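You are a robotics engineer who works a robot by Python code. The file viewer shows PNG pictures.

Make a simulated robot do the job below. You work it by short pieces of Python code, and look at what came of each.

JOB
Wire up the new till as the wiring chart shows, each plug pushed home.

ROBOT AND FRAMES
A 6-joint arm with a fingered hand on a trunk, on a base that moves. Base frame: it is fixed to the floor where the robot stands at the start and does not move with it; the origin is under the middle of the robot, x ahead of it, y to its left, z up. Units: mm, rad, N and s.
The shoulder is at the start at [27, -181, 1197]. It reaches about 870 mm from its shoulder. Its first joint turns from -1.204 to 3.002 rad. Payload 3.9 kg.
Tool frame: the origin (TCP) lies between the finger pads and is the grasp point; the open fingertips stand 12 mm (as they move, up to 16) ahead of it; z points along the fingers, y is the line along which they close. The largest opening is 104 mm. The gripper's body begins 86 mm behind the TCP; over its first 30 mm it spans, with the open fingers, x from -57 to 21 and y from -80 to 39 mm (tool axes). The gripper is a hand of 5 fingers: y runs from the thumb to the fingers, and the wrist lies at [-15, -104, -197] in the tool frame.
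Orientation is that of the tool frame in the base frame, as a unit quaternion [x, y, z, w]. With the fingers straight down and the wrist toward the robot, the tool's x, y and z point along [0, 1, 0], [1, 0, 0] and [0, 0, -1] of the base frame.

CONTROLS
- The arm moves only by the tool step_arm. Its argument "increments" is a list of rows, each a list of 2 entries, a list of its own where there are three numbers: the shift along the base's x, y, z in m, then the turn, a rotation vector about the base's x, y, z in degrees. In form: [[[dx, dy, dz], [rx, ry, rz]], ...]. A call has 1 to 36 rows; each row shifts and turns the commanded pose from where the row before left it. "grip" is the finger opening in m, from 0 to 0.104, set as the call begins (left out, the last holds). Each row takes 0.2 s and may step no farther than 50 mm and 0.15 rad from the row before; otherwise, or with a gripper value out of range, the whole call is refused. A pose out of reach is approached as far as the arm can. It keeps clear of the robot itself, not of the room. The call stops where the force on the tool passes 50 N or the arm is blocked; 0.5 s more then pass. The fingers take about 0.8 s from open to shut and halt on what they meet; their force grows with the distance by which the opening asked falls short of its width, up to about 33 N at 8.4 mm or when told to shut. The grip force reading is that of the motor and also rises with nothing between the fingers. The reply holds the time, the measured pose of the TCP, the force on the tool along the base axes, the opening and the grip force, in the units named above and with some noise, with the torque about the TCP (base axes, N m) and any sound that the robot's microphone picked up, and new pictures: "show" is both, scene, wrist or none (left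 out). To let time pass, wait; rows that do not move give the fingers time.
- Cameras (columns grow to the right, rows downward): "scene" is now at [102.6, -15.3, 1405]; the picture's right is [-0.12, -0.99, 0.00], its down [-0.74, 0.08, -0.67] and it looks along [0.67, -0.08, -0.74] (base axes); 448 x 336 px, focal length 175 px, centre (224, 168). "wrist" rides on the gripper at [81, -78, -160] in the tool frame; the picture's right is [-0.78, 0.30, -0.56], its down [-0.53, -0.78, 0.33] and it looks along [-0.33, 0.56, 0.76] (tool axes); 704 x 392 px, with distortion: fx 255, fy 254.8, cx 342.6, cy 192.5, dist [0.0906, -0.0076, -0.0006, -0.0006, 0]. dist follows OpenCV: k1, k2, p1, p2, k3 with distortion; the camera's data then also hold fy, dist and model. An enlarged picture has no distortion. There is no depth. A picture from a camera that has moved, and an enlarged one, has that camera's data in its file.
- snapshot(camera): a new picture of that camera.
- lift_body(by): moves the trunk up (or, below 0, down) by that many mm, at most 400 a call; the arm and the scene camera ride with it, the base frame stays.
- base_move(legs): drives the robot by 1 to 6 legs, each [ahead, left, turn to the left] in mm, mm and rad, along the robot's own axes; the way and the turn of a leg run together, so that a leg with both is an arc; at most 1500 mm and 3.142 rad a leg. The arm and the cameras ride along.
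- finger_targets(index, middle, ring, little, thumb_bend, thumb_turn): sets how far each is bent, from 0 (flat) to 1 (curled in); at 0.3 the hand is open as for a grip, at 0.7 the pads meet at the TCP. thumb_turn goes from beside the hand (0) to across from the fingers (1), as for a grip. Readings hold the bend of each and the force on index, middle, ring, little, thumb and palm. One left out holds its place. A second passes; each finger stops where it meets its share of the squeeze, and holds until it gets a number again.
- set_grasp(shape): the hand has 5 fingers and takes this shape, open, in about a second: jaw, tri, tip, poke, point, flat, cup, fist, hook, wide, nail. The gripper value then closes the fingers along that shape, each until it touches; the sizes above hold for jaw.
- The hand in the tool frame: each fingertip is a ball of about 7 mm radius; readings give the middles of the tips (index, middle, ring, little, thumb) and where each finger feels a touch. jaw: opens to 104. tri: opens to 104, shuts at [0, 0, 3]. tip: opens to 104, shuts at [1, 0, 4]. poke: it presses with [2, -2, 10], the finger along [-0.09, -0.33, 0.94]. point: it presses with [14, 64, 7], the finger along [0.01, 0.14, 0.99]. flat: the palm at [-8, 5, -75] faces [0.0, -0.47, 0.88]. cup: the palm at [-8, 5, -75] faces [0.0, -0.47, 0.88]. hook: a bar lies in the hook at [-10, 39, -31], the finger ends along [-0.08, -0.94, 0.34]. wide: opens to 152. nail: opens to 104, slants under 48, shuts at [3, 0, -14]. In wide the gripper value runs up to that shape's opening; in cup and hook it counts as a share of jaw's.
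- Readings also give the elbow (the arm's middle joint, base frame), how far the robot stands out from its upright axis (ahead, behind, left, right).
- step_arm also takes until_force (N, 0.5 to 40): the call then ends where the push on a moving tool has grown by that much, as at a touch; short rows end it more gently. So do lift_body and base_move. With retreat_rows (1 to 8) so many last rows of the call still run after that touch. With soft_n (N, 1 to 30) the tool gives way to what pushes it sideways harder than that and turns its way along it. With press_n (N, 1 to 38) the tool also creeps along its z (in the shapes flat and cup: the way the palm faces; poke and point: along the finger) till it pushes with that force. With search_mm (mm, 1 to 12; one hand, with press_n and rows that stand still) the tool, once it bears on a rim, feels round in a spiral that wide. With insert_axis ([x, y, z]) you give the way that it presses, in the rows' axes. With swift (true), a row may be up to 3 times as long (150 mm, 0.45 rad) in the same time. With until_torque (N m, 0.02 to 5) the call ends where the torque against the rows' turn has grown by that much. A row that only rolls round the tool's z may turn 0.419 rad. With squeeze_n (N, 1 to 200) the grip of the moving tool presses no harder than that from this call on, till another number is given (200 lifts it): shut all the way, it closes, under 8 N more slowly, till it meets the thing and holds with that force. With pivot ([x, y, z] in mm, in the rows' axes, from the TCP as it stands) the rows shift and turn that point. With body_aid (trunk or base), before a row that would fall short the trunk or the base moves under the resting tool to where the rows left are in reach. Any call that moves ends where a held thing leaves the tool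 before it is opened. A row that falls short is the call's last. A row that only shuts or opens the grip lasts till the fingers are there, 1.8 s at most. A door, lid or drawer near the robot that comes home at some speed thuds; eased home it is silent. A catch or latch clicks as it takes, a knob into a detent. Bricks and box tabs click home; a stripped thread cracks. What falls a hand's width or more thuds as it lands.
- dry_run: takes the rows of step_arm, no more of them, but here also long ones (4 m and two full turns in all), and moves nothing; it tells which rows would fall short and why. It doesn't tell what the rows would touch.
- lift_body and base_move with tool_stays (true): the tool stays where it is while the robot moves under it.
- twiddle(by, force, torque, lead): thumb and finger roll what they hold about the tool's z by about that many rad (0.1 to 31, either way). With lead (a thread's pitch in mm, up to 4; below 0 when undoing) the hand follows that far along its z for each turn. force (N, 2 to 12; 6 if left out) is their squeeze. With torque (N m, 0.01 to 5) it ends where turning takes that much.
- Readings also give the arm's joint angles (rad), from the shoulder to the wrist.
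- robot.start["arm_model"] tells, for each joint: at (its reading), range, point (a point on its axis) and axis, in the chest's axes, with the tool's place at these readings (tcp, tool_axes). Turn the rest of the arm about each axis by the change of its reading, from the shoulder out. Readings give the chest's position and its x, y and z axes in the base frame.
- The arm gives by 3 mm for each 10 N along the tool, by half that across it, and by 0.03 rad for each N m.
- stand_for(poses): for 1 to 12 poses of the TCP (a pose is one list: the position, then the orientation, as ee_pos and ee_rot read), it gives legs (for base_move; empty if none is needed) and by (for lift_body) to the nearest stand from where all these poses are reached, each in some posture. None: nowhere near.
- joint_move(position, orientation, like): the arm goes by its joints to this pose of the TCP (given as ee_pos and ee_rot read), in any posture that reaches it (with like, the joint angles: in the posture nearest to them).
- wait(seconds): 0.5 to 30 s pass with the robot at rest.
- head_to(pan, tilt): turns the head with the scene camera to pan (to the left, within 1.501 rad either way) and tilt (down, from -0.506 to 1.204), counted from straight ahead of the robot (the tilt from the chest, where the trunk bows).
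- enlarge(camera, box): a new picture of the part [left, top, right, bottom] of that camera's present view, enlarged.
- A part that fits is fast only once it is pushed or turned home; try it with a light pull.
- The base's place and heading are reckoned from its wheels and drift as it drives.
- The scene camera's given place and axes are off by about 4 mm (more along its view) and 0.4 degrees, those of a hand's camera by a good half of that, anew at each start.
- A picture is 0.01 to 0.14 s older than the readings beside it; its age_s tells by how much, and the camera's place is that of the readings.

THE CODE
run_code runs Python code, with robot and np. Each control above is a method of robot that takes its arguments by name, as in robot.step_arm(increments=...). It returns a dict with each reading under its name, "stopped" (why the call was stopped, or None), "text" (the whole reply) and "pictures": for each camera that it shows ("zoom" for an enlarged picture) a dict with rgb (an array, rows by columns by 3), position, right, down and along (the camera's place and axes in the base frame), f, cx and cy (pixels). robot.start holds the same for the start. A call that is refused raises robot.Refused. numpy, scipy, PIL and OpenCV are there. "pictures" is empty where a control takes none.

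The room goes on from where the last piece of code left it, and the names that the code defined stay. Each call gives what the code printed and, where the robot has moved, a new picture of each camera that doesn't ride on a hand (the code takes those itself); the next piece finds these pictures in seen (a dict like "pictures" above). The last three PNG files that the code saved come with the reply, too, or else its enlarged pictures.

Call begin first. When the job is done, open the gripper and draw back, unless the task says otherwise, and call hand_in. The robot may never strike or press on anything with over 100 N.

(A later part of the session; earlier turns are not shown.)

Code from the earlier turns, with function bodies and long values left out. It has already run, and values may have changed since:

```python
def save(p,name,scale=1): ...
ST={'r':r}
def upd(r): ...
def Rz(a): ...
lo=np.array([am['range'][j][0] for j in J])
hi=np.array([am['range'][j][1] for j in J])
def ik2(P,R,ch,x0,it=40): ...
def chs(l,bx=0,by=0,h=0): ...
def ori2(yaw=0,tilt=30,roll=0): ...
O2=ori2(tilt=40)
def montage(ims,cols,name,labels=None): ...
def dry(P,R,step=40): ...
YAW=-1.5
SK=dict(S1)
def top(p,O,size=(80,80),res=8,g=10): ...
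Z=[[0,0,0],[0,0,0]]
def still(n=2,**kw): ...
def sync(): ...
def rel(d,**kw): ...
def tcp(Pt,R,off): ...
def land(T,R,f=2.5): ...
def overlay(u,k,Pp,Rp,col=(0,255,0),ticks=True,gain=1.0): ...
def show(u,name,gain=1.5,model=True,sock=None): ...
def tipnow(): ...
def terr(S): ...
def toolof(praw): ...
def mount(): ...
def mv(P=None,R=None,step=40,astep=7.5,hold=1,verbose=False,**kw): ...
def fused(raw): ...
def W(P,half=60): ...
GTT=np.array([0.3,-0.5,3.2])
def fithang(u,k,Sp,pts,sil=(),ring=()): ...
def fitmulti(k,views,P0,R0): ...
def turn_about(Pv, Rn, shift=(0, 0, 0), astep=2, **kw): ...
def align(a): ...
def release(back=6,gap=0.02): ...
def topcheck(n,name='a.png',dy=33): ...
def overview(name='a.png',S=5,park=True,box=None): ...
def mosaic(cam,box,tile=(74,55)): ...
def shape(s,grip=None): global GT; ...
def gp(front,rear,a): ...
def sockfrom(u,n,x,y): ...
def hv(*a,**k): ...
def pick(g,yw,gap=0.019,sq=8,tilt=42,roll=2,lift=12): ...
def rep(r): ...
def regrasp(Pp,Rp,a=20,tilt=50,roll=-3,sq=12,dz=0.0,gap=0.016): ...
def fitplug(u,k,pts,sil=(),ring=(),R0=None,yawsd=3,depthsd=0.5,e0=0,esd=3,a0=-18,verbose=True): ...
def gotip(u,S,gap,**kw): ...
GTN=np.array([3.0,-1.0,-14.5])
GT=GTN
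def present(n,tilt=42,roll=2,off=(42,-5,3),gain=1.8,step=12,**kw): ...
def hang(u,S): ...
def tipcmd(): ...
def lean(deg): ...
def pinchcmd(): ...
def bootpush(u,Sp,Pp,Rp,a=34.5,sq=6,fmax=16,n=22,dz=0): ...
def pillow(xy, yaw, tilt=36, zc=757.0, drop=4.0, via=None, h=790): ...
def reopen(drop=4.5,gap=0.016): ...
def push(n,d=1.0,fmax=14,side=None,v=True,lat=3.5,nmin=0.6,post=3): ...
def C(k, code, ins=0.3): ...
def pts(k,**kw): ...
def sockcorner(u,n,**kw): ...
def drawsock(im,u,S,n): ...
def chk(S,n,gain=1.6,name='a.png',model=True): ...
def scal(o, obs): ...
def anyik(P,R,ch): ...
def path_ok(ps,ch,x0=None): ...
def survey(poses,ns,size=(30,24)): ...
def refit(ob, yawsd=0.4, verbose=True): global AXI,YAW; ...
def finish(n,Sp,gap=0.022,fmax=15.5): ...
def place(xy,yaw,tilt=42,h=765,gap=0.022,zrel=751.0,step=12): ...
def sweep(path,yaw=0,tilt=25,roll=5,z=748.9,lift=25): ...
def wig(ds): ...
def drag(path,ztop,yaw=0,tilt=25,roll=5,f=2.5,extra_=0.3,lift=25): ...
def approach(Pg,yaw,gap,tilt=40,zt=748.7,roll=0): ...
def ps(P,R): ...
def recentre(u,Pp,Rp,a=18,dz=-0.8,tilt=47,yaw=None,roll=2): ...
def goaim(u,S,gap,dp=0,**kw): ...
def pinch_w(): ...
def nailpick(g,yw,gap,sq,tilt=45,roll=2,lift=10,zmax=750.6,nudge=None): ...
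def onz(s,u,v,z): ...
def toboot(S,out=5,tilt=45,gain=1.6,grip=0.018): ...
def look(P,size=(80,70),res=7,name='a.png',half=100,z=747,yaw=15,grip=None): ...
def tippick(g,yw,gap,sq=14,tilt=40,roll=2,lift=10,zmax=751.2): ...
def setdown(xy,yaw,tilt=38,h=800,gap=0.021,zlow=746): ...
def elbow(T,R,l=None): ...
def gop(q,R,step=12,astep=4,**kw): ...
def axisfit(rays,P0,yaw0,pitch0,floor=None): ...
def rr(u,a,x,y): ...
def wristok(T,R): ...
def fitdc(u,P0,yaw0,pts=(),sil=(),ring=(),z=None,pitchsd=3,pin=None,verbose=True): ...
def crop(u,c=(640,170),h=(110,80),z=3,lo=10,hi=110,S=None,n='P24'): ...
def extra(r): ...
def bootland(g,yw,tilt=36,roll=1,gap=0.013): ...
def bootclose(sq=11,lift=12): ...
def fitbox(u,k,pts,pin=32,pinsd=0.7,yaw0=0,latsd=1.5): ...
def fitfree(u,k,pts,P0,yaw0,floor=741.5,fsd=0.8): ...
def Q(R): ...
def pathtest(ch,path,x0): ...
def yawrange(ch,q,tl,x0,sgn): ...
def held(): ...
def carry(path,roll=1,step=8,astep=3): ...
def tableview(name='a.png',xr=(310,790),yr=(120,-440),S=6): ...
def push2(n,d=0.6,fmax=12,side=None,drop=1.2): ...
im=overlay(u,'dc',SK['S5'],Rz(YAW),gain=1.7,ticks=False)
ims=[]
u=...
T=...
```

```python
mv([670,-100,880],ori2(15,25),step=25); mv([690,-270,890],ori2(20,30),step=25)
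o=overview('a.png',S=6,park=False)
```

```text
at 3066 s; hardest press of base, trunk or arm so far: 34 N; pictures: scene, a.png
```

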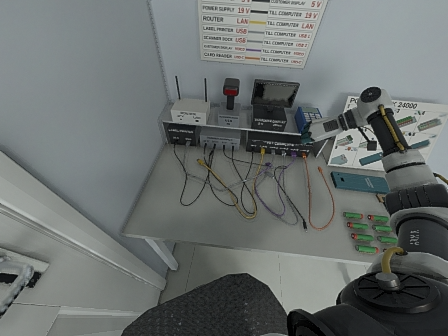

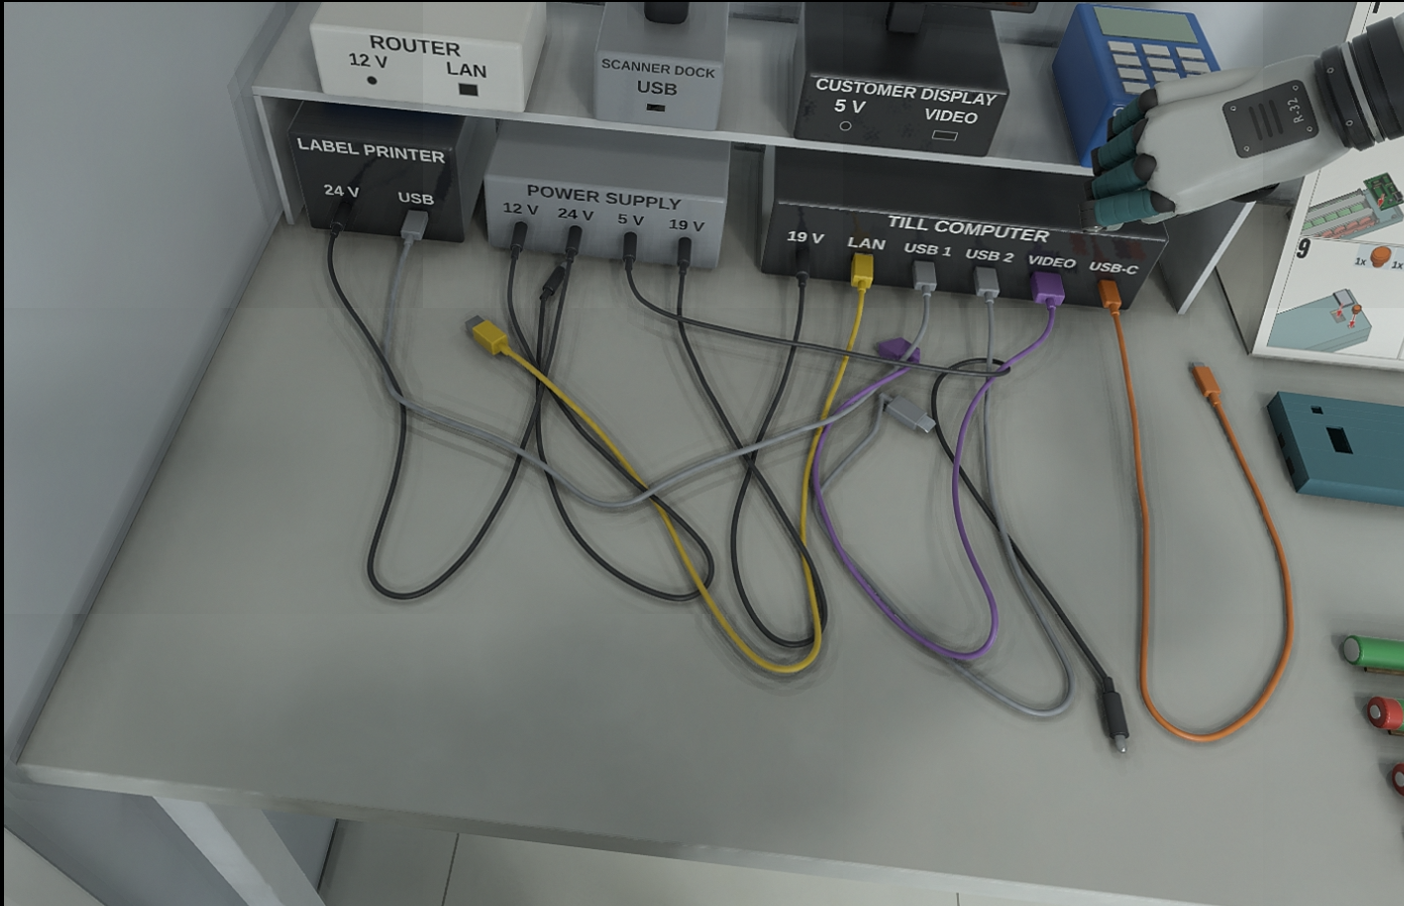

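```python
mv([660,-100,880],ori2(15,25),step=25); mv([660,120,860],ori2(15,20),step=25)
p=look([680,120],size=(160,170),res=6,name='a.png',half=170,z=745,grip=0.05)
p2=look([560,70],size=(200,200),res=5,name='b.png',half=200,z=745)
```

```text
at 3075 s; hardest press of base, trunk or arm so far: 34 N; pictures: scene, a.png, b.png
```

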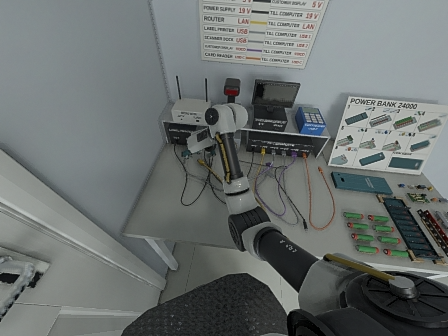

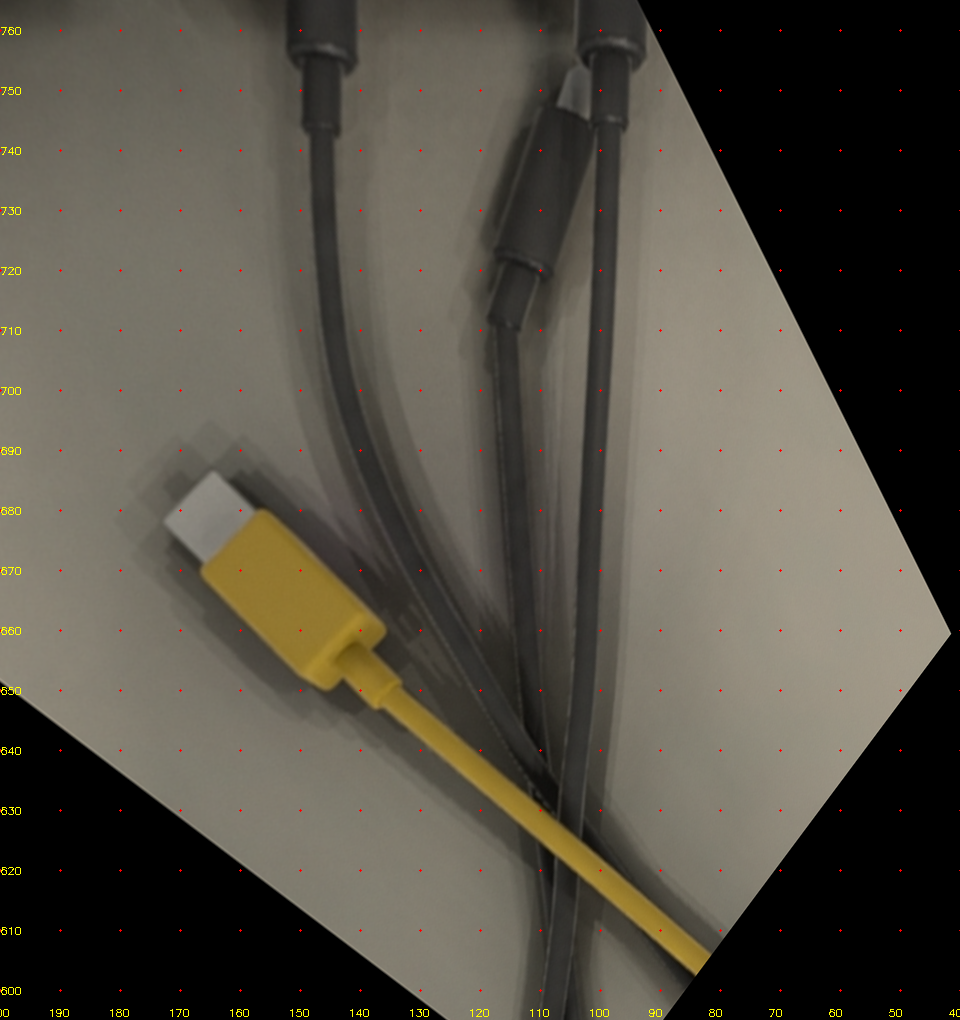

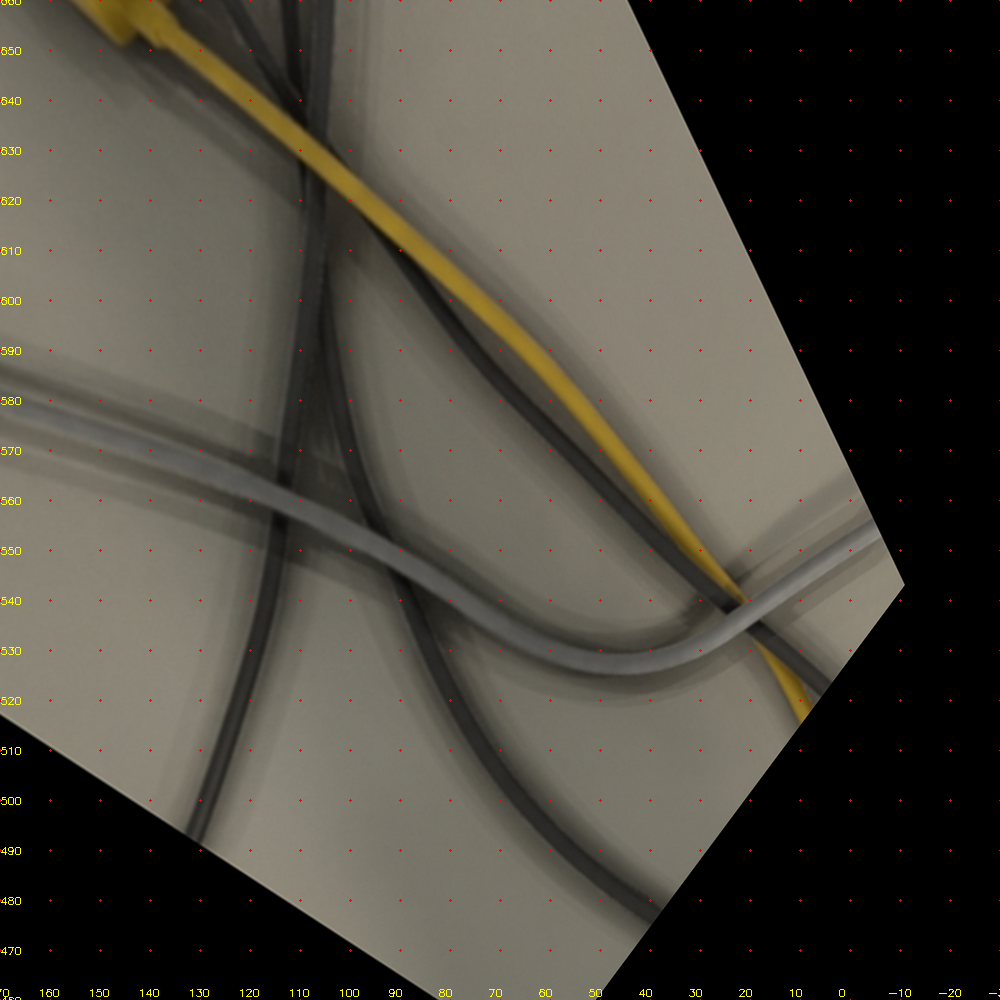

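```python
print(GTT,GTN)
for tl in (0,10,20,30):
    for yw in (10,25,40):
        R=ori2(yw,tl,2); print(tl,yw,[('ok' if 'short' not in dry(tcp(q,R,GTT),R) else 'NO',elbow(tcp(q,R,GTT),R)) for q in ([525,78,749],[450,50,749],[400,40,749])])
```

```text
[ 0.3 -0.5  3.2] [  3.   -1.  -14.5]
0 10 [('ok', (1.77, 841)), ('ok', (2.1, 818)), ('ok', (2.27, 810))]
0 25 [('ok', (1.65, 854)), ('ok', (2.0, 824)), ('ok', (2.19, 813))]
0 40 [('NO', (-1, 0)), ('NO', (-1, 0)), ('NO', (-1, 0))]
10 10 [('ok', (1.91, 827)), ('ok', (2.2, 810)), ('ok', (2.36, 806))]
10 25 [('ok', (1.8, 839)), ('ok', (2.12, 818)), ('ok', (2.29, 811))]
10 40 [('ok', (1.68, 851)), ('ok', (2.03, 824)), ('ok', (2.21, 814))]
20 10 [('ok', (2.01, 816)), ('ok', (2.28, 805)), ('ok', (2.43, 806))]
20 25 [('ok', (1.93, 826)), ('ok', (2.22, 814)), ('ok', (2.37, 811))]
20 40 [('ok', (1.81, 839)), ('ok', (2.13, 822)), ('ok', (2.3, 818))]
30 10 [('ok', (2.09, 808)), ('ok', (2.34, 805)), ('NO', (2.47, 812))]
30 25 [('ok', (2.02, 818)), ('ok', (2.29, 814)), ('ok', (2.43, 817))]
30 40 [('ok', (1.91, 830)), ('ok', (2.2, 826)), ('ok', (2.36, 829))]
at 3075 s; hardest press of base, trunk or arm so far: 34 N; pictures: scene
```

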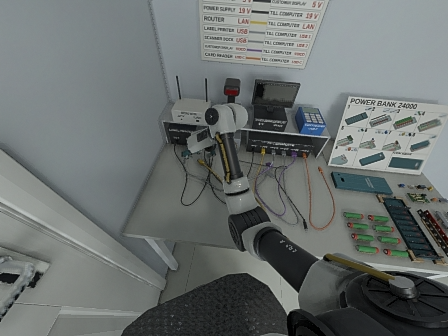

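```python
x0=np.delete(np.array(ST['r']['joint angles']),2); b=ST['r']['robot x, y, heading']
for l in (-54,0,25):
    ch=chs(l,b[0],b[1],np.degrees(b[2]))
    for tl,yw in ((5,20),(15,25)):
        R=ori2(yw,tl,2); o=[]
        for q in ([525,78,749],[450,50,749],[400,40,749]):
            x,e,el=ik2(tcp(q,R,GTT),R,ch,x0,80); o.append((round(e,1),el.round().tolist(),round(float(np.min(np.minimum(x-lo,hi-x))),2)))
        print(l,tl,yw,o)
```

```text
-54 5 20 [(np.float64(0.0), [277.0, -114.0, 841.0], 0.14), (np.float64(0.1), [217.0, -159.0, 818.0], 0.13), (np.float64(0.0), [173.0, -175.0, 810.0], 0.12)]
-54 15 25 [(np.float64(0.0), [258.0, -129.0, 831.0], 0.22), (np.float64(0.1), [197.0, -177.0, 815.0], 0.23), (np.float64(0.0), [151.0, -192.0, 811.0], 0.17)]
0 5 20 [(np.float64(0.0), [260.0, -109.0, 905.0], 0.28), (np.float64(0.2), [193.0, -149.0, 878.0], 0.24), (np.float64(0.0), [147.0, -163.0, 869.0], 0.23)]
0 15 25 [(np.float64(0.0), [239.0, -124.0, 894.0], 0.36), (np.float64(0.0), [172.0, -165.0, 874.0], 0.34), (np.float64(0.0), [125.0, -178.0, 869.0], 0.33)]
25 5 20 [(np.float64(0.1), [256.0, -106.0, 937.0], 0.35), (np.float64(0.0), [187.0, -145.0, 907.0], 0.3), (np.float64(0.0), [139.0, -160.0, 898.0], 0.29)]
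25 15 25 [(np.float64(0.1), [235.0, -120.0, 925.0], 0.42), (np.float64(0.0), [165.0, -160.0, 902.0], 0.4), (np.float64(0.0), [117.0, -174.0, 897.0], 0.39)]
at 3075 s; hardest press of base, trunk or arm so far: 34 N; pictures: none, as the robot has not moved
```

```python
r=upd(robot.lift_body(by=54,tool_stays=True)); sync(); print(r['chest position'],r['stopped'])
shape('tip',0.014)
R=ori2(22,12,2); mv(tcp([518,75,790],R,GT),R,step=20); mv(tcp([518,75,765],R,GT),R,step=8)
u=hv('a.png',size=(90,70),res=8); print(pinch_w())
p=u['src']; save(dict(rgb=top(p,[520,75,743.6],(70,70),8)),'b.png')
```

```text
[-0.8, 7.6, 1194.8] None
[518.04  74.1  763.91]
at 3084 s; hardest press of base, trunk or arm so far: 34 N; pictures: scene, a.png, b.png
```

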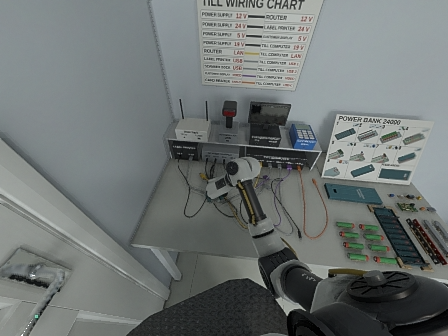

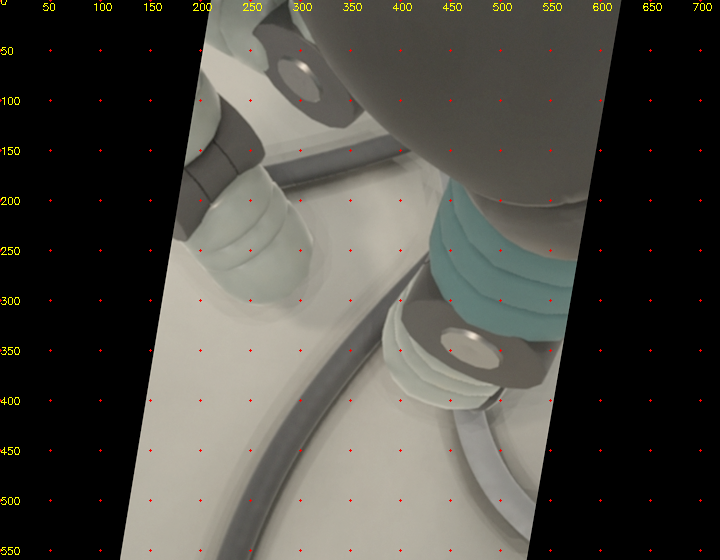

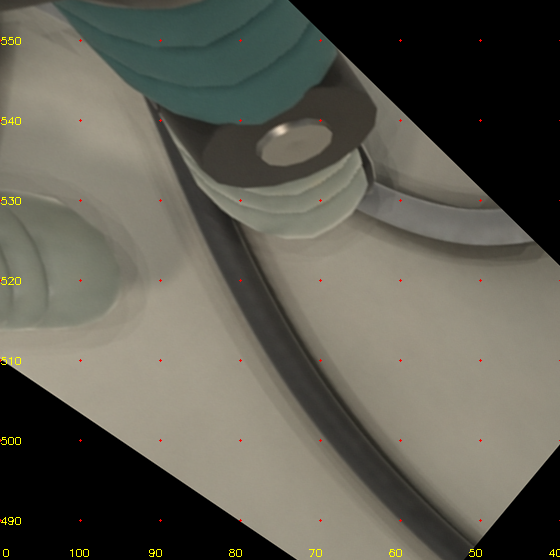

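```python
R=ori2(25,12,2); T=tcp([511,74,749.5],R,GT); mv(T+[0,0,10],R,step=6); land(T,R)
r=still(4,press_n=2.5,insert_axis=[0,0,-1]); rep(r)
r=still(6,grip=0.0,squeeze_n=6,press_n=2.5,insert_axis=[0,0,-1]); rep(r); sync(); u0=hv(size=(90,70),res=8)
def drag(d,step=5,pn=2.5):
    d=np.array([d[0],d[1],0.]); n=int(np.ceil(np.linalg.norm(d)/step))
    r=upd(robot.step_arm(increments=[[list(map(float,d/n/1000)),[0,0,0]]]*n+[Z],press_n=pn,insert_axis=[0,0,-1])); sync(); rep(r); print(r['stopped']); return r
drag([-39,-9]); u1=hv(size=(90,70),res=8)
montage([show(x,None,model=False,gain=1.3) for x in (u0,u1)],2,'a.png')
```

```text
landed [0.9  0.21 1.09] tips [505.33  86.62 750.02] [518.42  61.46 750.6 ]
pos [511.2, 74.5, 753.4] F [-0.11, -0.07, 2.59] gap 12.5 ff [0.1, 0.1, 0.0, 0.0, 3.2] mid [511.69  74.14 749.91] touch: [-, -, -, -, [3.1, -18.6, 11.8]] 
pos [511.3, 74.1, 753.8] F [-0.05, -1.02, 2.5] gap 0.0 ff [0.0, 0.0, 0.0, 0.1, 0.0] mid [511.26  72.78 750.1 ]  
pos [471.7, 66.0, 751.9] F [0.7, 1.2, 3.5] gap 0.0 ff [0.1, 0.0, 0.1, 0.1, 0.0] mid [473.55  63.91 748.34]  
None
at 3094 s; hardest press of base, trunk or arm so far: 34 N; pictures: scene, a.png
```

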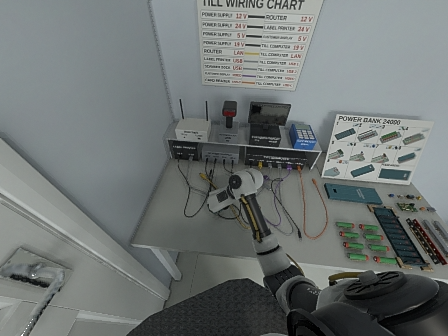

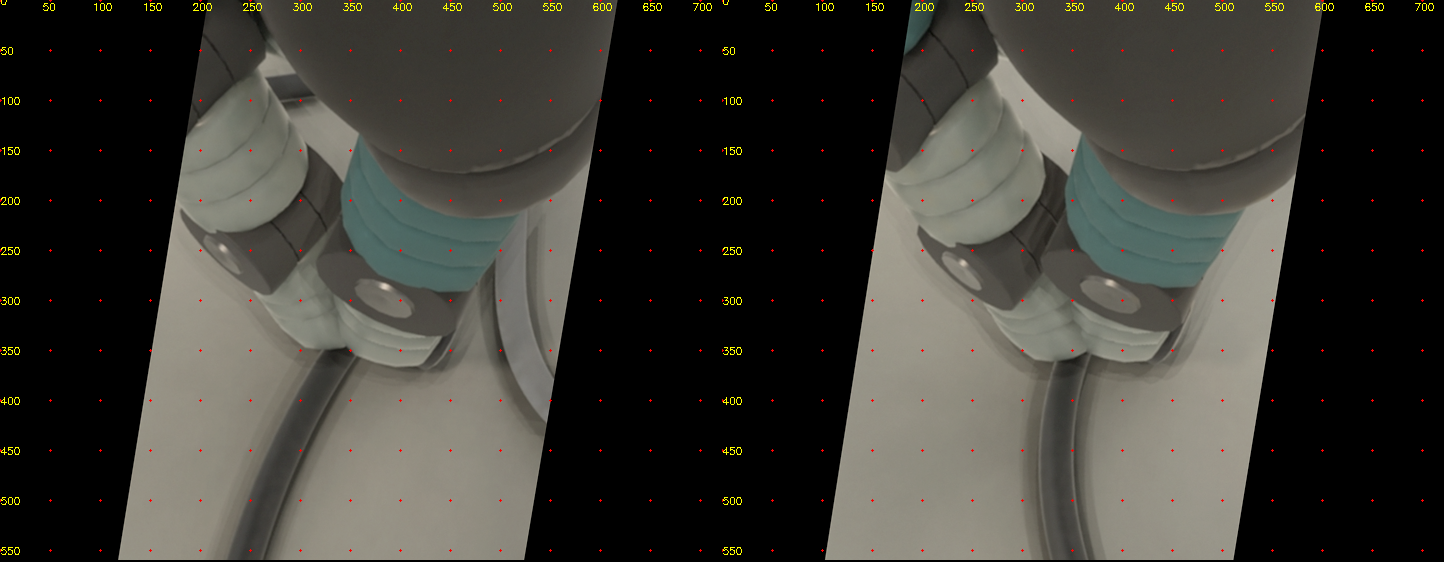

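```python
o=tableview('a.png',xr=(400,790),yr=(300,-60),S=6)
```

```text
at 3094 s; hardest press of base, trunk or arm so far: 34 N; pictures: a.png
```

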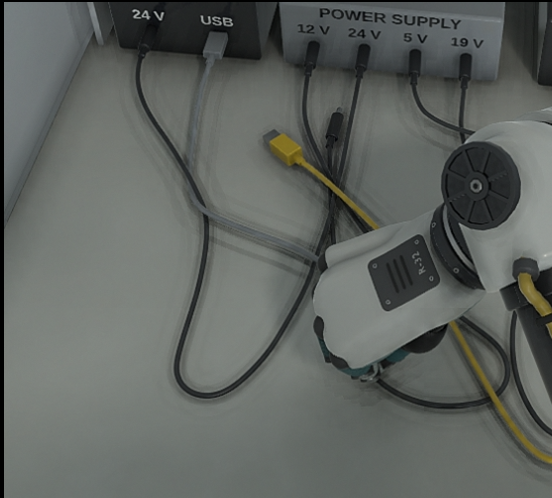

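```python
drag([-34,-8]); o1=tableview(None,xr=(350,790),yr=(300,-60),S=6)
drag([-34,-8]); o2=tableview(None,xr=(350,790),yr=(300,-60),S=6)
montage([o1['rgb'],o2['rgb']],2,'a.png')
```

```text
pos [438.4, 58.5, 753.0] F [1.0, 0.8, 1.9] gap 0.0 ff [0.0, 0.0, 0.0, 0.1, 0.0] mid [441.21  56.72 749.82]  
None
pos [404.0, 51.3, 752.3] F [0.9, 1.2, 2.8] gap 0.0 ff [0.1, 0.1, 0.0, 0.1, 0.1] mid [406.46  48.56 748.67]  
None
at 3098 s; hardest press of base, trunk or arm so far: 34 N; pictures: scene, a.png
```

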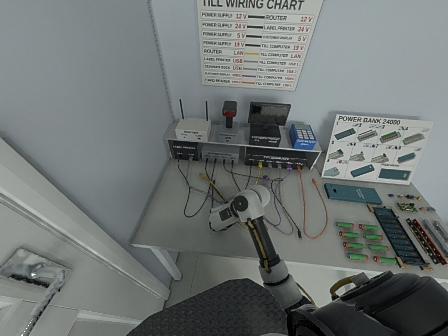

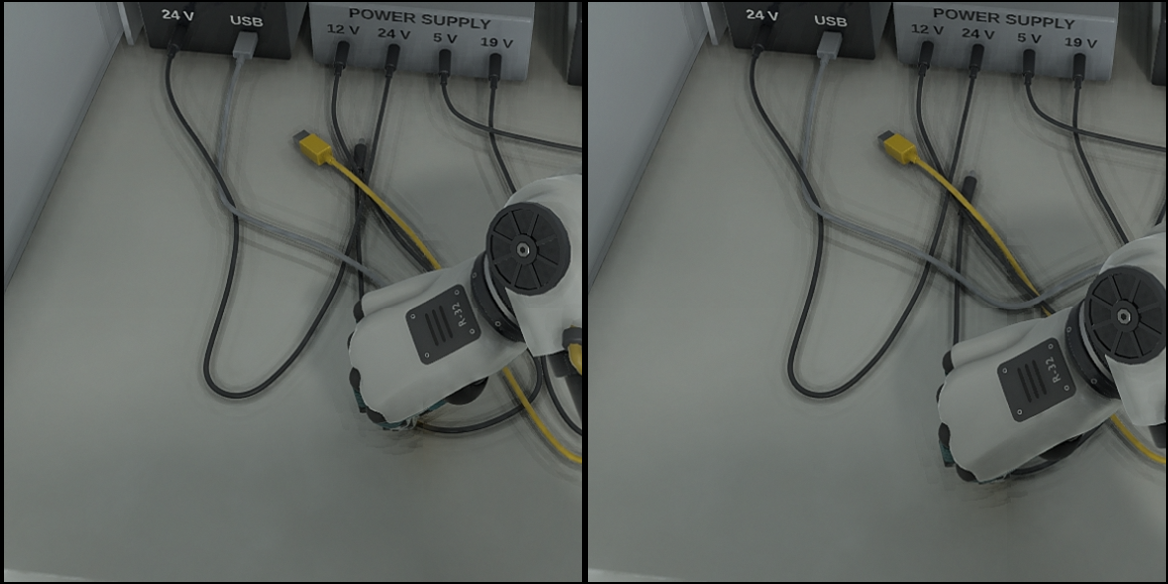

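```python
r=still(4,grip=0.012); rel([0,0,20],step=5)
R=ori2(15,12,2); mv(tcp([505,68,800],R,GT),R,step=20)
p=look([560,75],size=(150,180),res=5,name='a.png',half=190,z=744,grip=0.05)
```

```text
at 3105 s; hardest press of base, trunk or arm so far: 34 N; pictures: scene, a.png
```

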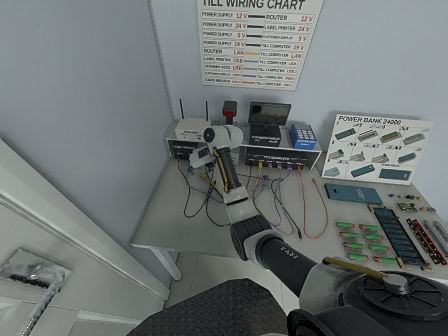

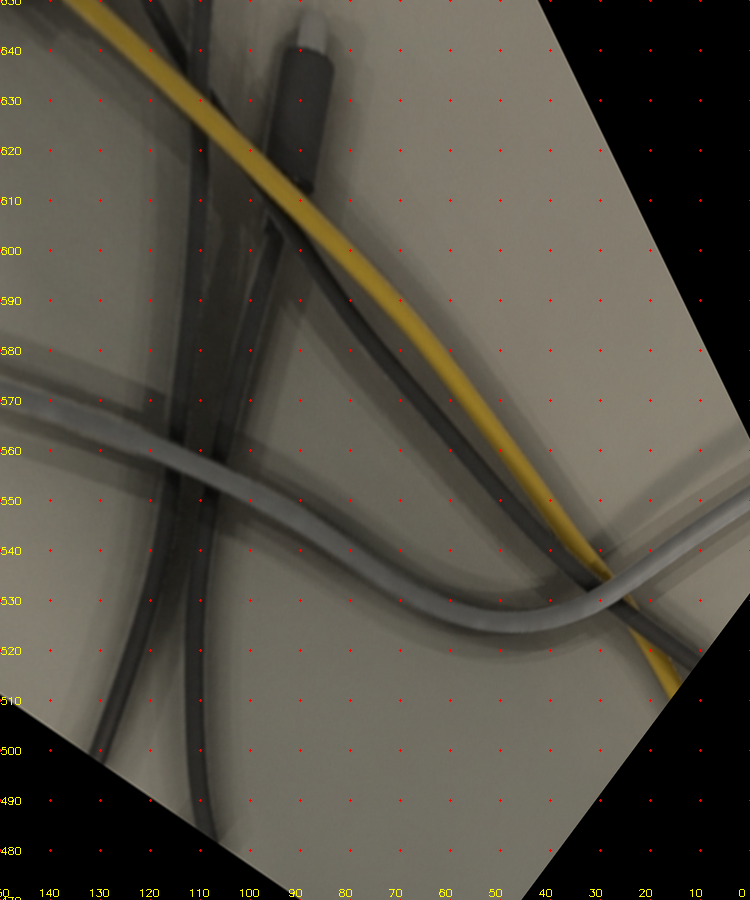

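```python
def cordland(xy,yw,tilt=12,gap=0.011):
    R=ori2(yw,tilt,0); T=tcp([xy[0],xy[1],749.5],R,GT); mv(T+[0,0,45],R,step=20,grip=gap); mv(T+[0,0,10],R,step=8); land(T,R)
    r=still(3,press_n=2.5,insert_axis=[0,0,-1]); u0=hv(size=(90,70),res=6)
    r=still(6,grip=0.0,squeeze_n=6,press_n=2.5,insert_axis=[0,0,-1]); rep(r); sync(); return u0,hv(size=(90,70),res=6)
u0,u1=cordland((487,107),10)
drag([-40,-14]); o1=tableview(None,xr=(350,790),yr=(300,-60),S=6)
montage([show(x,None,model=False,gain=1.3) for x in (u0,u1)]+[o1['rgb']],3,'a.png')
```

```text
landed [-2.25 -0.13  0.41] tips [482.15 119.82 748.81] [487.49  94.86 750.56]
pos [485.5, 107.7, 753.0] F [-0.81, 0.15, 2.45] gap 0.0 ff [0.1, 0.1, 0.1, 0.1, 0.0] mid [485.45 104.8  748.8 ]  
pos [482.3, 106.3, 753.2] F [1.3, 0.7, 2.2] gap 0.0 ff [0.1, 0.0, 0.1, 0.0, 0.0] mid [482.57 102.85 749.19]  ["out of reach, approached as far as the arm can: row 1 (row 1: the arm would meet the robot's body; short by 2.0 mm and 0.0 rad)"]
None
at 3114 s; hardest press of base, trunk or arm so far: 34 N; pictures: scene, a.png
```

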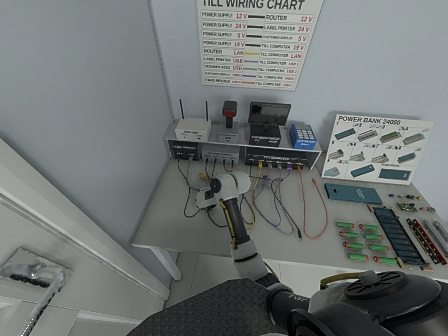

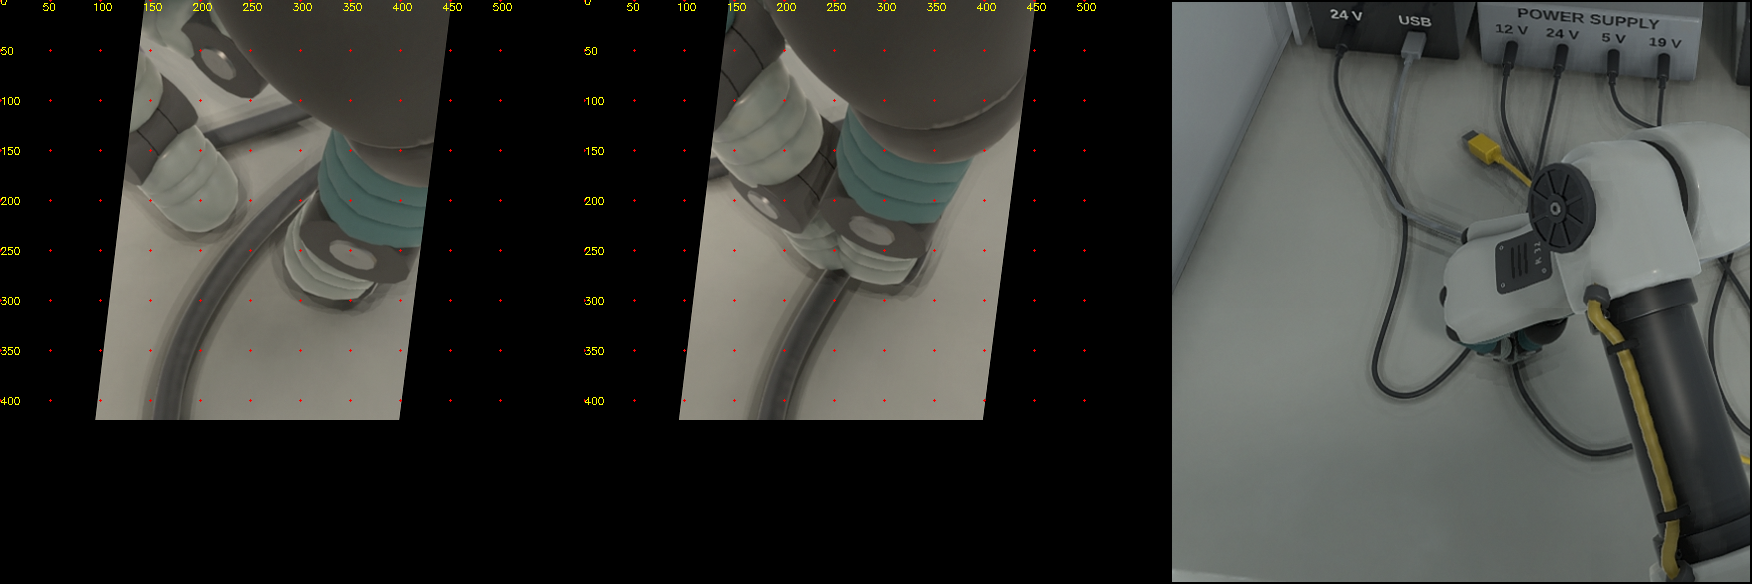

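```python
for yw in (18,25,32):
    for tl in (5,12):
        R=ori2(yw,tl,0); print(yw,tl,[dry(tcp(q,R,GT),R)[:60] for q in ([480,102,749],[440,85,749],[400,70,749])])
```

```text
18 5 ['every row is in reach', 'every row is in reach', 'every row is in reach']
18 12 ['every row is in reach', 'every row is in reach', 'would fall short: row 1, 2, 3 (row 1: the arm would meet the']
25 5 ['every row is in reach', 'every row is in reach', 'every row is in reach']
25 12 ['every row is in reach', 'every row is in reach', 'every row is in reach']
32 5 ['every row is in reach', 'every row is in reach', 'every row is in reach']
32 12 ['every row is in reach', 'every row is in reach', 'every row is in reach']
at 3114 s; hardest press of base, trunk or arm so far: 34 N; pictures: scene
```

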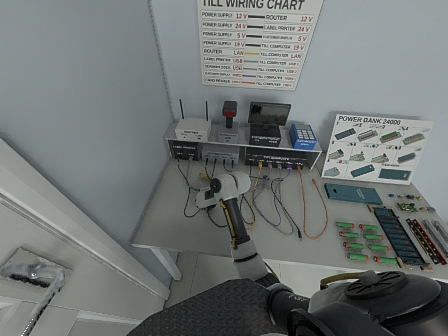

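```python
R=ori2(21,6,0); G=pinchcmd(); mv(tcp(G,R,GT),R,astep=2); rep(ST['r'])
drag([-40,-14]); o1=tableview(None,xr=(350,790),yr=(300,-60),S=6)
drag([-40,-14]); o2=tableview(None,xr=(350,790),yr=(300,-60),S=6)
montage([o1['rgb'],o2['rgb']],2,'a.png')
```

```text
pos [482.1, 105.9, 752.8] F [-0.9, -0.1, 3.8] gap 0.0 ff [0.0, 0.0, 0.0, 0.0, 0.0] mid [482.91 104.39 748.9 ]  
pos [444.0, 91.7, 753.1] F [1.4, 0.2, 2.1] gap 0.0 ff [0.1, 0.0, 0.0, 0.0, 0.0] mid [444.8   90.19 749.2 ]  
None
pos [405.5, 77.9, 753.2] F [0.2, 0.0, 2.4] gap 0.0 ff [0.1, 0.0, 0.0, 0.0, 0.1] mid [406.3   76.39 749.3 ]  ["out of reach, approached as far as the arm can: row 9 (row 9: the arm would meet the robot's body; short by 1.0 mm and 0.0 rad)"]
None
at 3121 s; hardest press of base, trunk or arm so far: 34 N; pictures: scene, a.png
```

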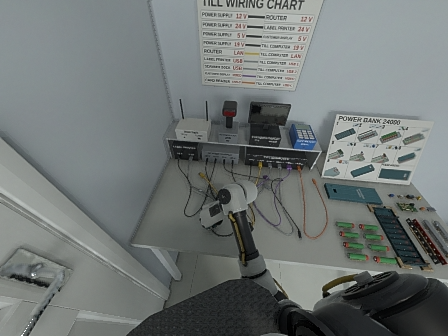

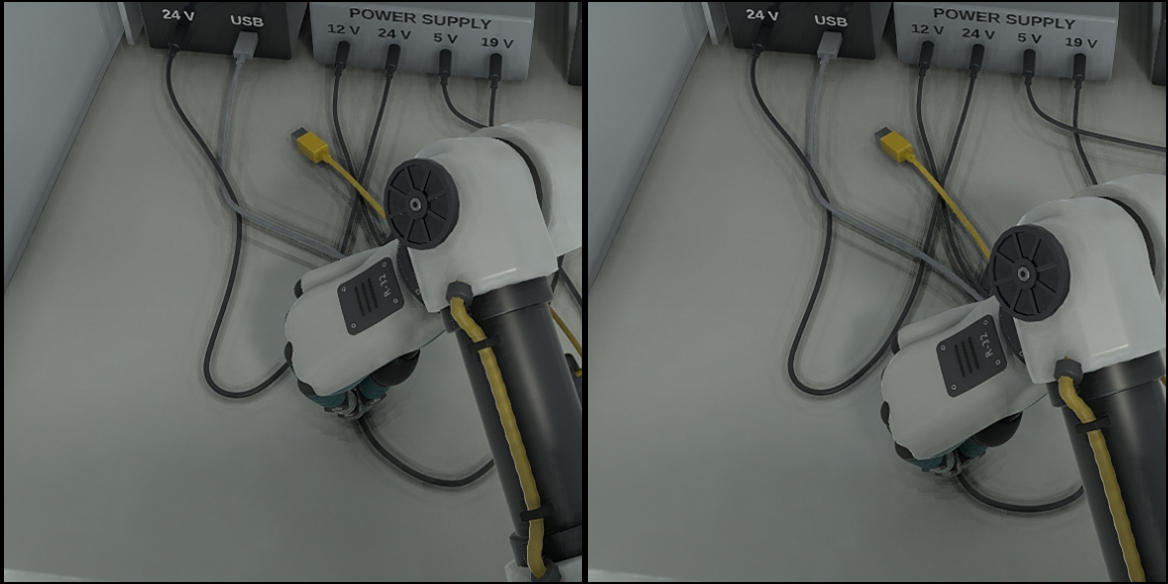

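```python
r=still(4,grip=0.012); rel([2,0,20],step=5)
R=ori2(25,10,0); mv(tcp([500,68,810],R,GT),R,step=20)
p=look([520,75],size=(150,180),res=5,name='a.png',half=190,z=745,grip=0.05,yaw=25)
```

```text
pos [404.4, 78.2, 755.5] F [-0.3, -0.9, 0.7] T [-0.01, 0.01, -0.02] gap 11.0 ff [0.1, 0.0, 0.0, 0.1, 0.0, 0.0] | out of reach, approached as far as the arm can: row 2 (row 2: the arm would meet the robot's body; short by 4.0 mm and 0.0 rad) ; joints allow a turn about the tool's z of: [0.0, 0.0] ; hardest press of base, trunk or arm so far: 34 N
at 3127 s; hardest press of base, trunk or arm so far: 34 N; pictures: scene, a.png
```

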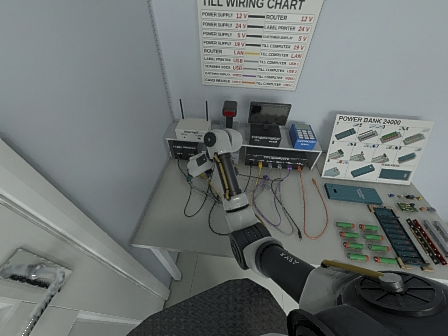

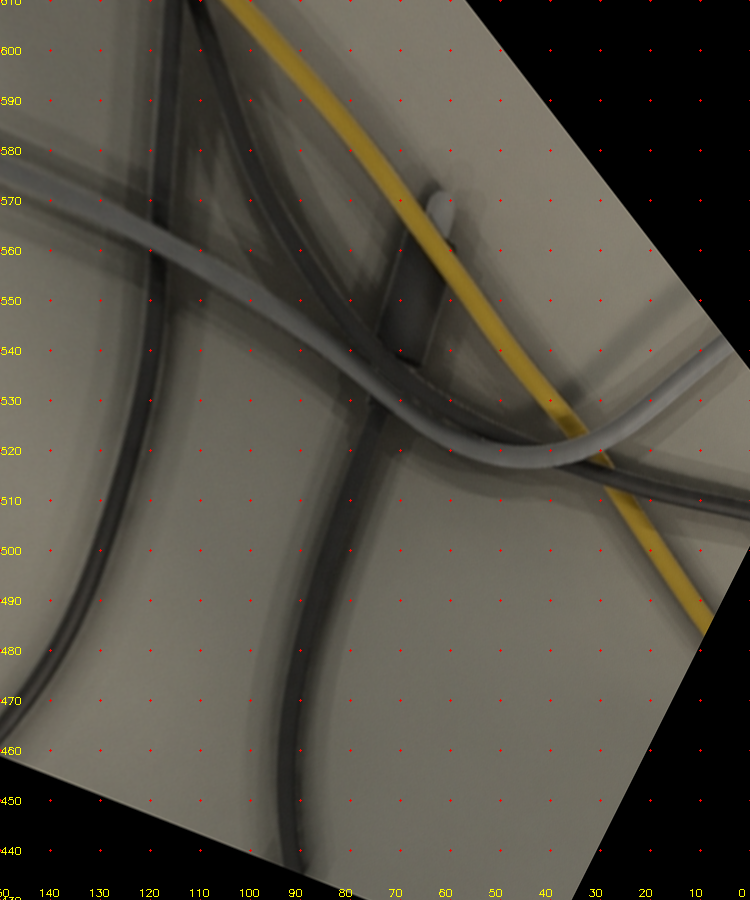

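```python
def ikt(q,yw,tl,ch=None,off=None):
    R=ori2(yw,tl,1); T=tcp(q,R,GT if off is None else off)
    ch=ch or (np.array(ST['r']['chest position']),np.array(ST['r']['chest axes']).T)
    x,e,el=ik2(T,R,ch,np.delete(np.array(ST['r']['joint angles']),2),80)
    return 'e%.0f m%.2f j3=%.2f el%s'%(e,np.min(np.minimum(x-lo,hi-x)),x[2],el.round().astype(int).tolist())
for yw in (-20,-10,0,10):
    R=ori2(yw,10,0); print(yw,dry(tcp([511,81,749],R,GT),R)[:90],ikt([511,81,749],yw,10))
for n in ('R12','RLAN','SUSB','D5','DVID','CUSBC'):
    for tl in (37,):
        R=ori2(YAW,tl,1); q=SK[n]+[-22,0,2]; T=tcp(q,R,GT); print(n,tl,dry(T,R)[:90],ikt(q,YAW,tl),wristok(T,R))
b=ST['r']['robot x, y, heading']; print(b)
```

```text
-20 would fall short: row 7 (row 7: the arm would meet the robot's body; short by 19.0 mm and  e0 m0.32 j3=1.88 el[161, -81, 869]
-10 every row is in reach e0 m0.38 j3=1.86 el[179, -96, 870]
0 every row is in reach e0 m0.43 j3=1.82 el[197, -107, 873]
10 every row is in reach e0 m0.39 j3=1.77 el[215, -112, 878]
R12 37 every row is in reach e0 m0.25 j3=0.84 el[349, 32, 1035] (np.True_, array([ 640.,  143., 1062.]), 180)
RLAN 37 every row is in reach e0 m0.36 j3=1.12 el[344, -9, 994] (np.True_, array([ 638.,   73., 1062.]), 180)
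SUSB 37 every row is in reach e0 m0.65 j3=1.44 el[342, -117, 956] (np.True_, array([ 633.,  -63., 1062.]), 181)
D5 37 every row is in reach e0 m0.79 j3=1.52 el[332, -245, 971] (np.True_, array([ 630., -197., 1061.]), 180)
DVID 37 every row is in reach e0 m0.86 j3=1.48 el[320, -304, 999] (np.True_, array([ 629., -267., 1061.]), 180)
CUSBC 37 every row is in reach e0 m0.87 j3=1.18 el[311, -365, 1061] (np.True_, array([ 624., -411., 1062.]), 181)
[5.6, 17.3, 0.434]
at 3127 s; hardest press of base, trunk or arm so far: 34 N; pictures: scene
```

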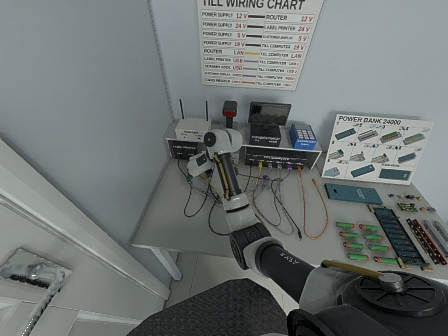

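```python
R=ori2(0,12,0); T=tcp([515,79.5,749.5],R,GT); mv(T+[0,0,45],R,step=20,grip=0.011); mv(T+[0,0,12],R,step=8); land(T,R)
r=still(3,press_n=2,insert_axis=[0,0,-1]); rep(r); u0=hv(size=(90,70),res=6)
r=still(6,grip=0.0,squeeze_n=6,press_n=2,insert_axis=[0,0,-1]); rep(r); sync(); u1=hv(size=(90,70),res=6)
r=rel([0,0,15],step=4); rep(r); u2=hv(size=(90,70),res=6)
montage([show(x,None,model=False,gain=1.3) for x in (u0,u1,u2)],3,'a.png')
```

```text
landed [0.67 1.1  0.31] tips [515.37  93.5  748.41] [516.11  67.3  750.01]
pos [514.8, 81.2, 753.3] F [-0.31, -0.07, 1.37] gap 8.7 ff [2.9, 0.0, 0.0, 0.0, 0.1] mid [515.24  80.5  749.51] touch: [[2.4, 13.5, 13.1], -, -, -, -] 
pos [514.5, 80.6, 752.6] F [0.14, 0.44, 2.52] gap 0.1 ff [0.1, 0.0, 0.0, 0.1, 1.2] mid [514.43  79.29 748.09] touch: [-, -, -, -, [4.3, -10.7, 11.7]] 
pos [514.9, 81.2, 767.2] F [0.2, 0.3, 0.4] gap 0.1 ff [0.1, 0.0, 0.1, 0.0, 0.0] mid [515.05  79.6  763.09]
at 3138 s; hardest press of base, trunk or arm so far: 34 N; pictures: scene, a.png
```

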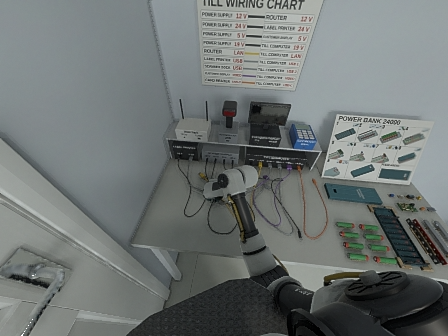

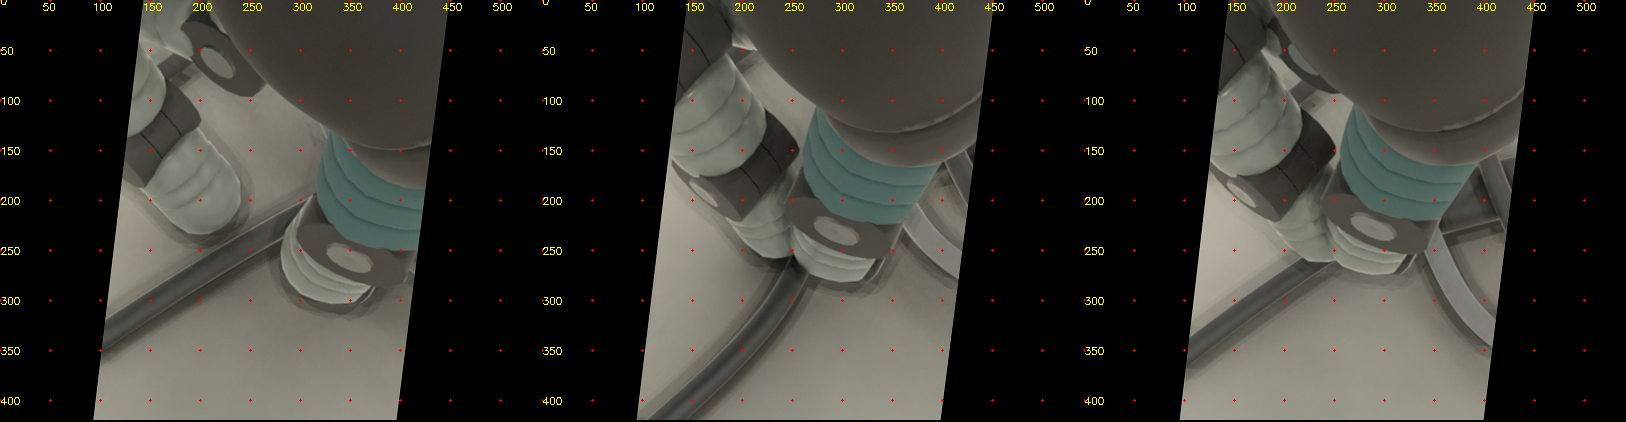

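```python
rel([0,0,25],step=8); shape('nail',0.012)
R=ori2(0,20,1); T=tcp([517,79,749.5],R,GT); print(dry(T,R)[:120])
if 'short' in dry(T,R): R=ori2(8,15,1); T=tcp([517,79,749.5],R,GT); print(dry(T,R)[:120])
mv(T+[0,0,35],R,step=12); mv(T+[0,0,12],R,step=8); land(T,R)
r=still(4,press_n=3,insert_axis=[0,0,-1]); rep(r); u0=hv(size=(90,70),res=6)
r=still(7,grip=0.0,squeeze_n=5,press_n=3,insert_axis=[0,0,-1]); rep(r); sync(); u1=hv(size=(90,70),res=6)
r=rel([0,0,15],step=4); rep(r); u2=hv(size=(90,70),res=6)
montage([show(x,None,model=False,gain=1.3) for x in (u0,u1,u2)],3,'a.png')
```

```text
every row is in reach
landed [-0.18  0.78  2.08] tips [517.28  93.08 751.24] [516.57  67.27 751.48]
pos [524.3, 81.1, 738.7] F [-0.25, -0.81, 2.69] gap 12.3 ff [0.0, 0.0, 0.1, 0.0, 0.0] mid [516.62  80.28 751.06]  
pos [525.6, 81.2, 739.1] F [-0.15, 0.98, 3.02] gap 0.0 ff [0.1, 0.0, 0.0, 0.1, 0.0] mid [518.03  80.46 750.44]  
pos [523.9, 79.7, 754.0] F [0.3, 0.5, -0.1] gap 0.0 ff [0.0, 0.0, 0.1, 0.1, 0.1] mid [516.33  78.96 765.34]
at 3155 s; hardest press of base, trunk or arm so far: 34 N; pictures: scene, a.png
```

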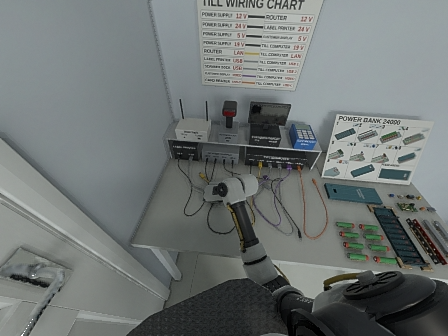

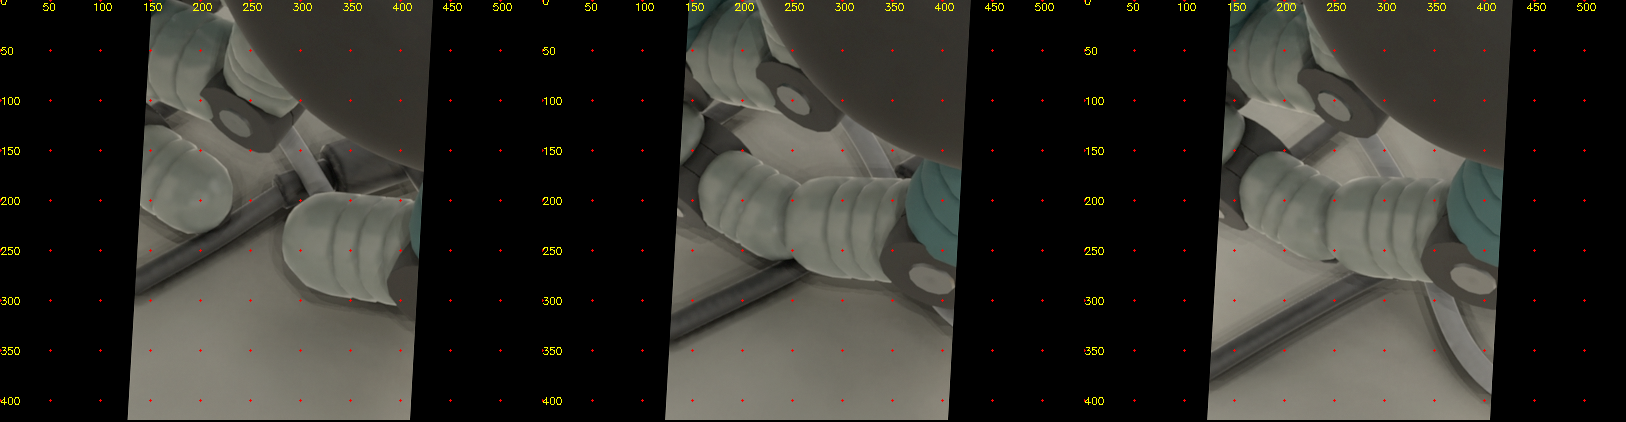

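```python
rel([0,0,30],step=10); shape('tip',0.05)
p=look([535,65],size=(90,90),res=10,name='a.png',half=110,z=750,grip=0.05,yaw=25)
for yw,tl in ((50,25),(60,25),(60,35),(70,35),(70,42)):
    R=ori2(yw,tl,0); T=tcp([525,57,749],R,GT); print(yw,tl,dry(T,R)[:100],ikt([525,57,749],yw,tl),wristok(T,R))
```

```text
50 25 every row is in reach e0 m0.24 j3=1.62 el[261, -155, 898] (np.True_, array([559., -64., 937.]), 204)
60 25 every row is in reach e0 m0.12 j3=1.51 el[279, -141, 907] (np.True_, array([579., -56., 937.]), 183)
60 35 every row is in reach e0 m0.27 j3=1.58 el[264, -175, 901] (np.True_, array([563., -83., 922.]), 198)
70 35 every row is in reach e0 m0.13 j3=1.46 el[285, -157, 911] (np.True_, array([587., -75., 922.]), 175)
70 42 every row is in reach e0 m0.21 j3=1.47 el[278, -177, 909] (np.True_, array([580., -94., 908.]), 181)
at 3163 s; hardest press of base, trunk or arm so far: 34 N; pictures: scene, a.png
```

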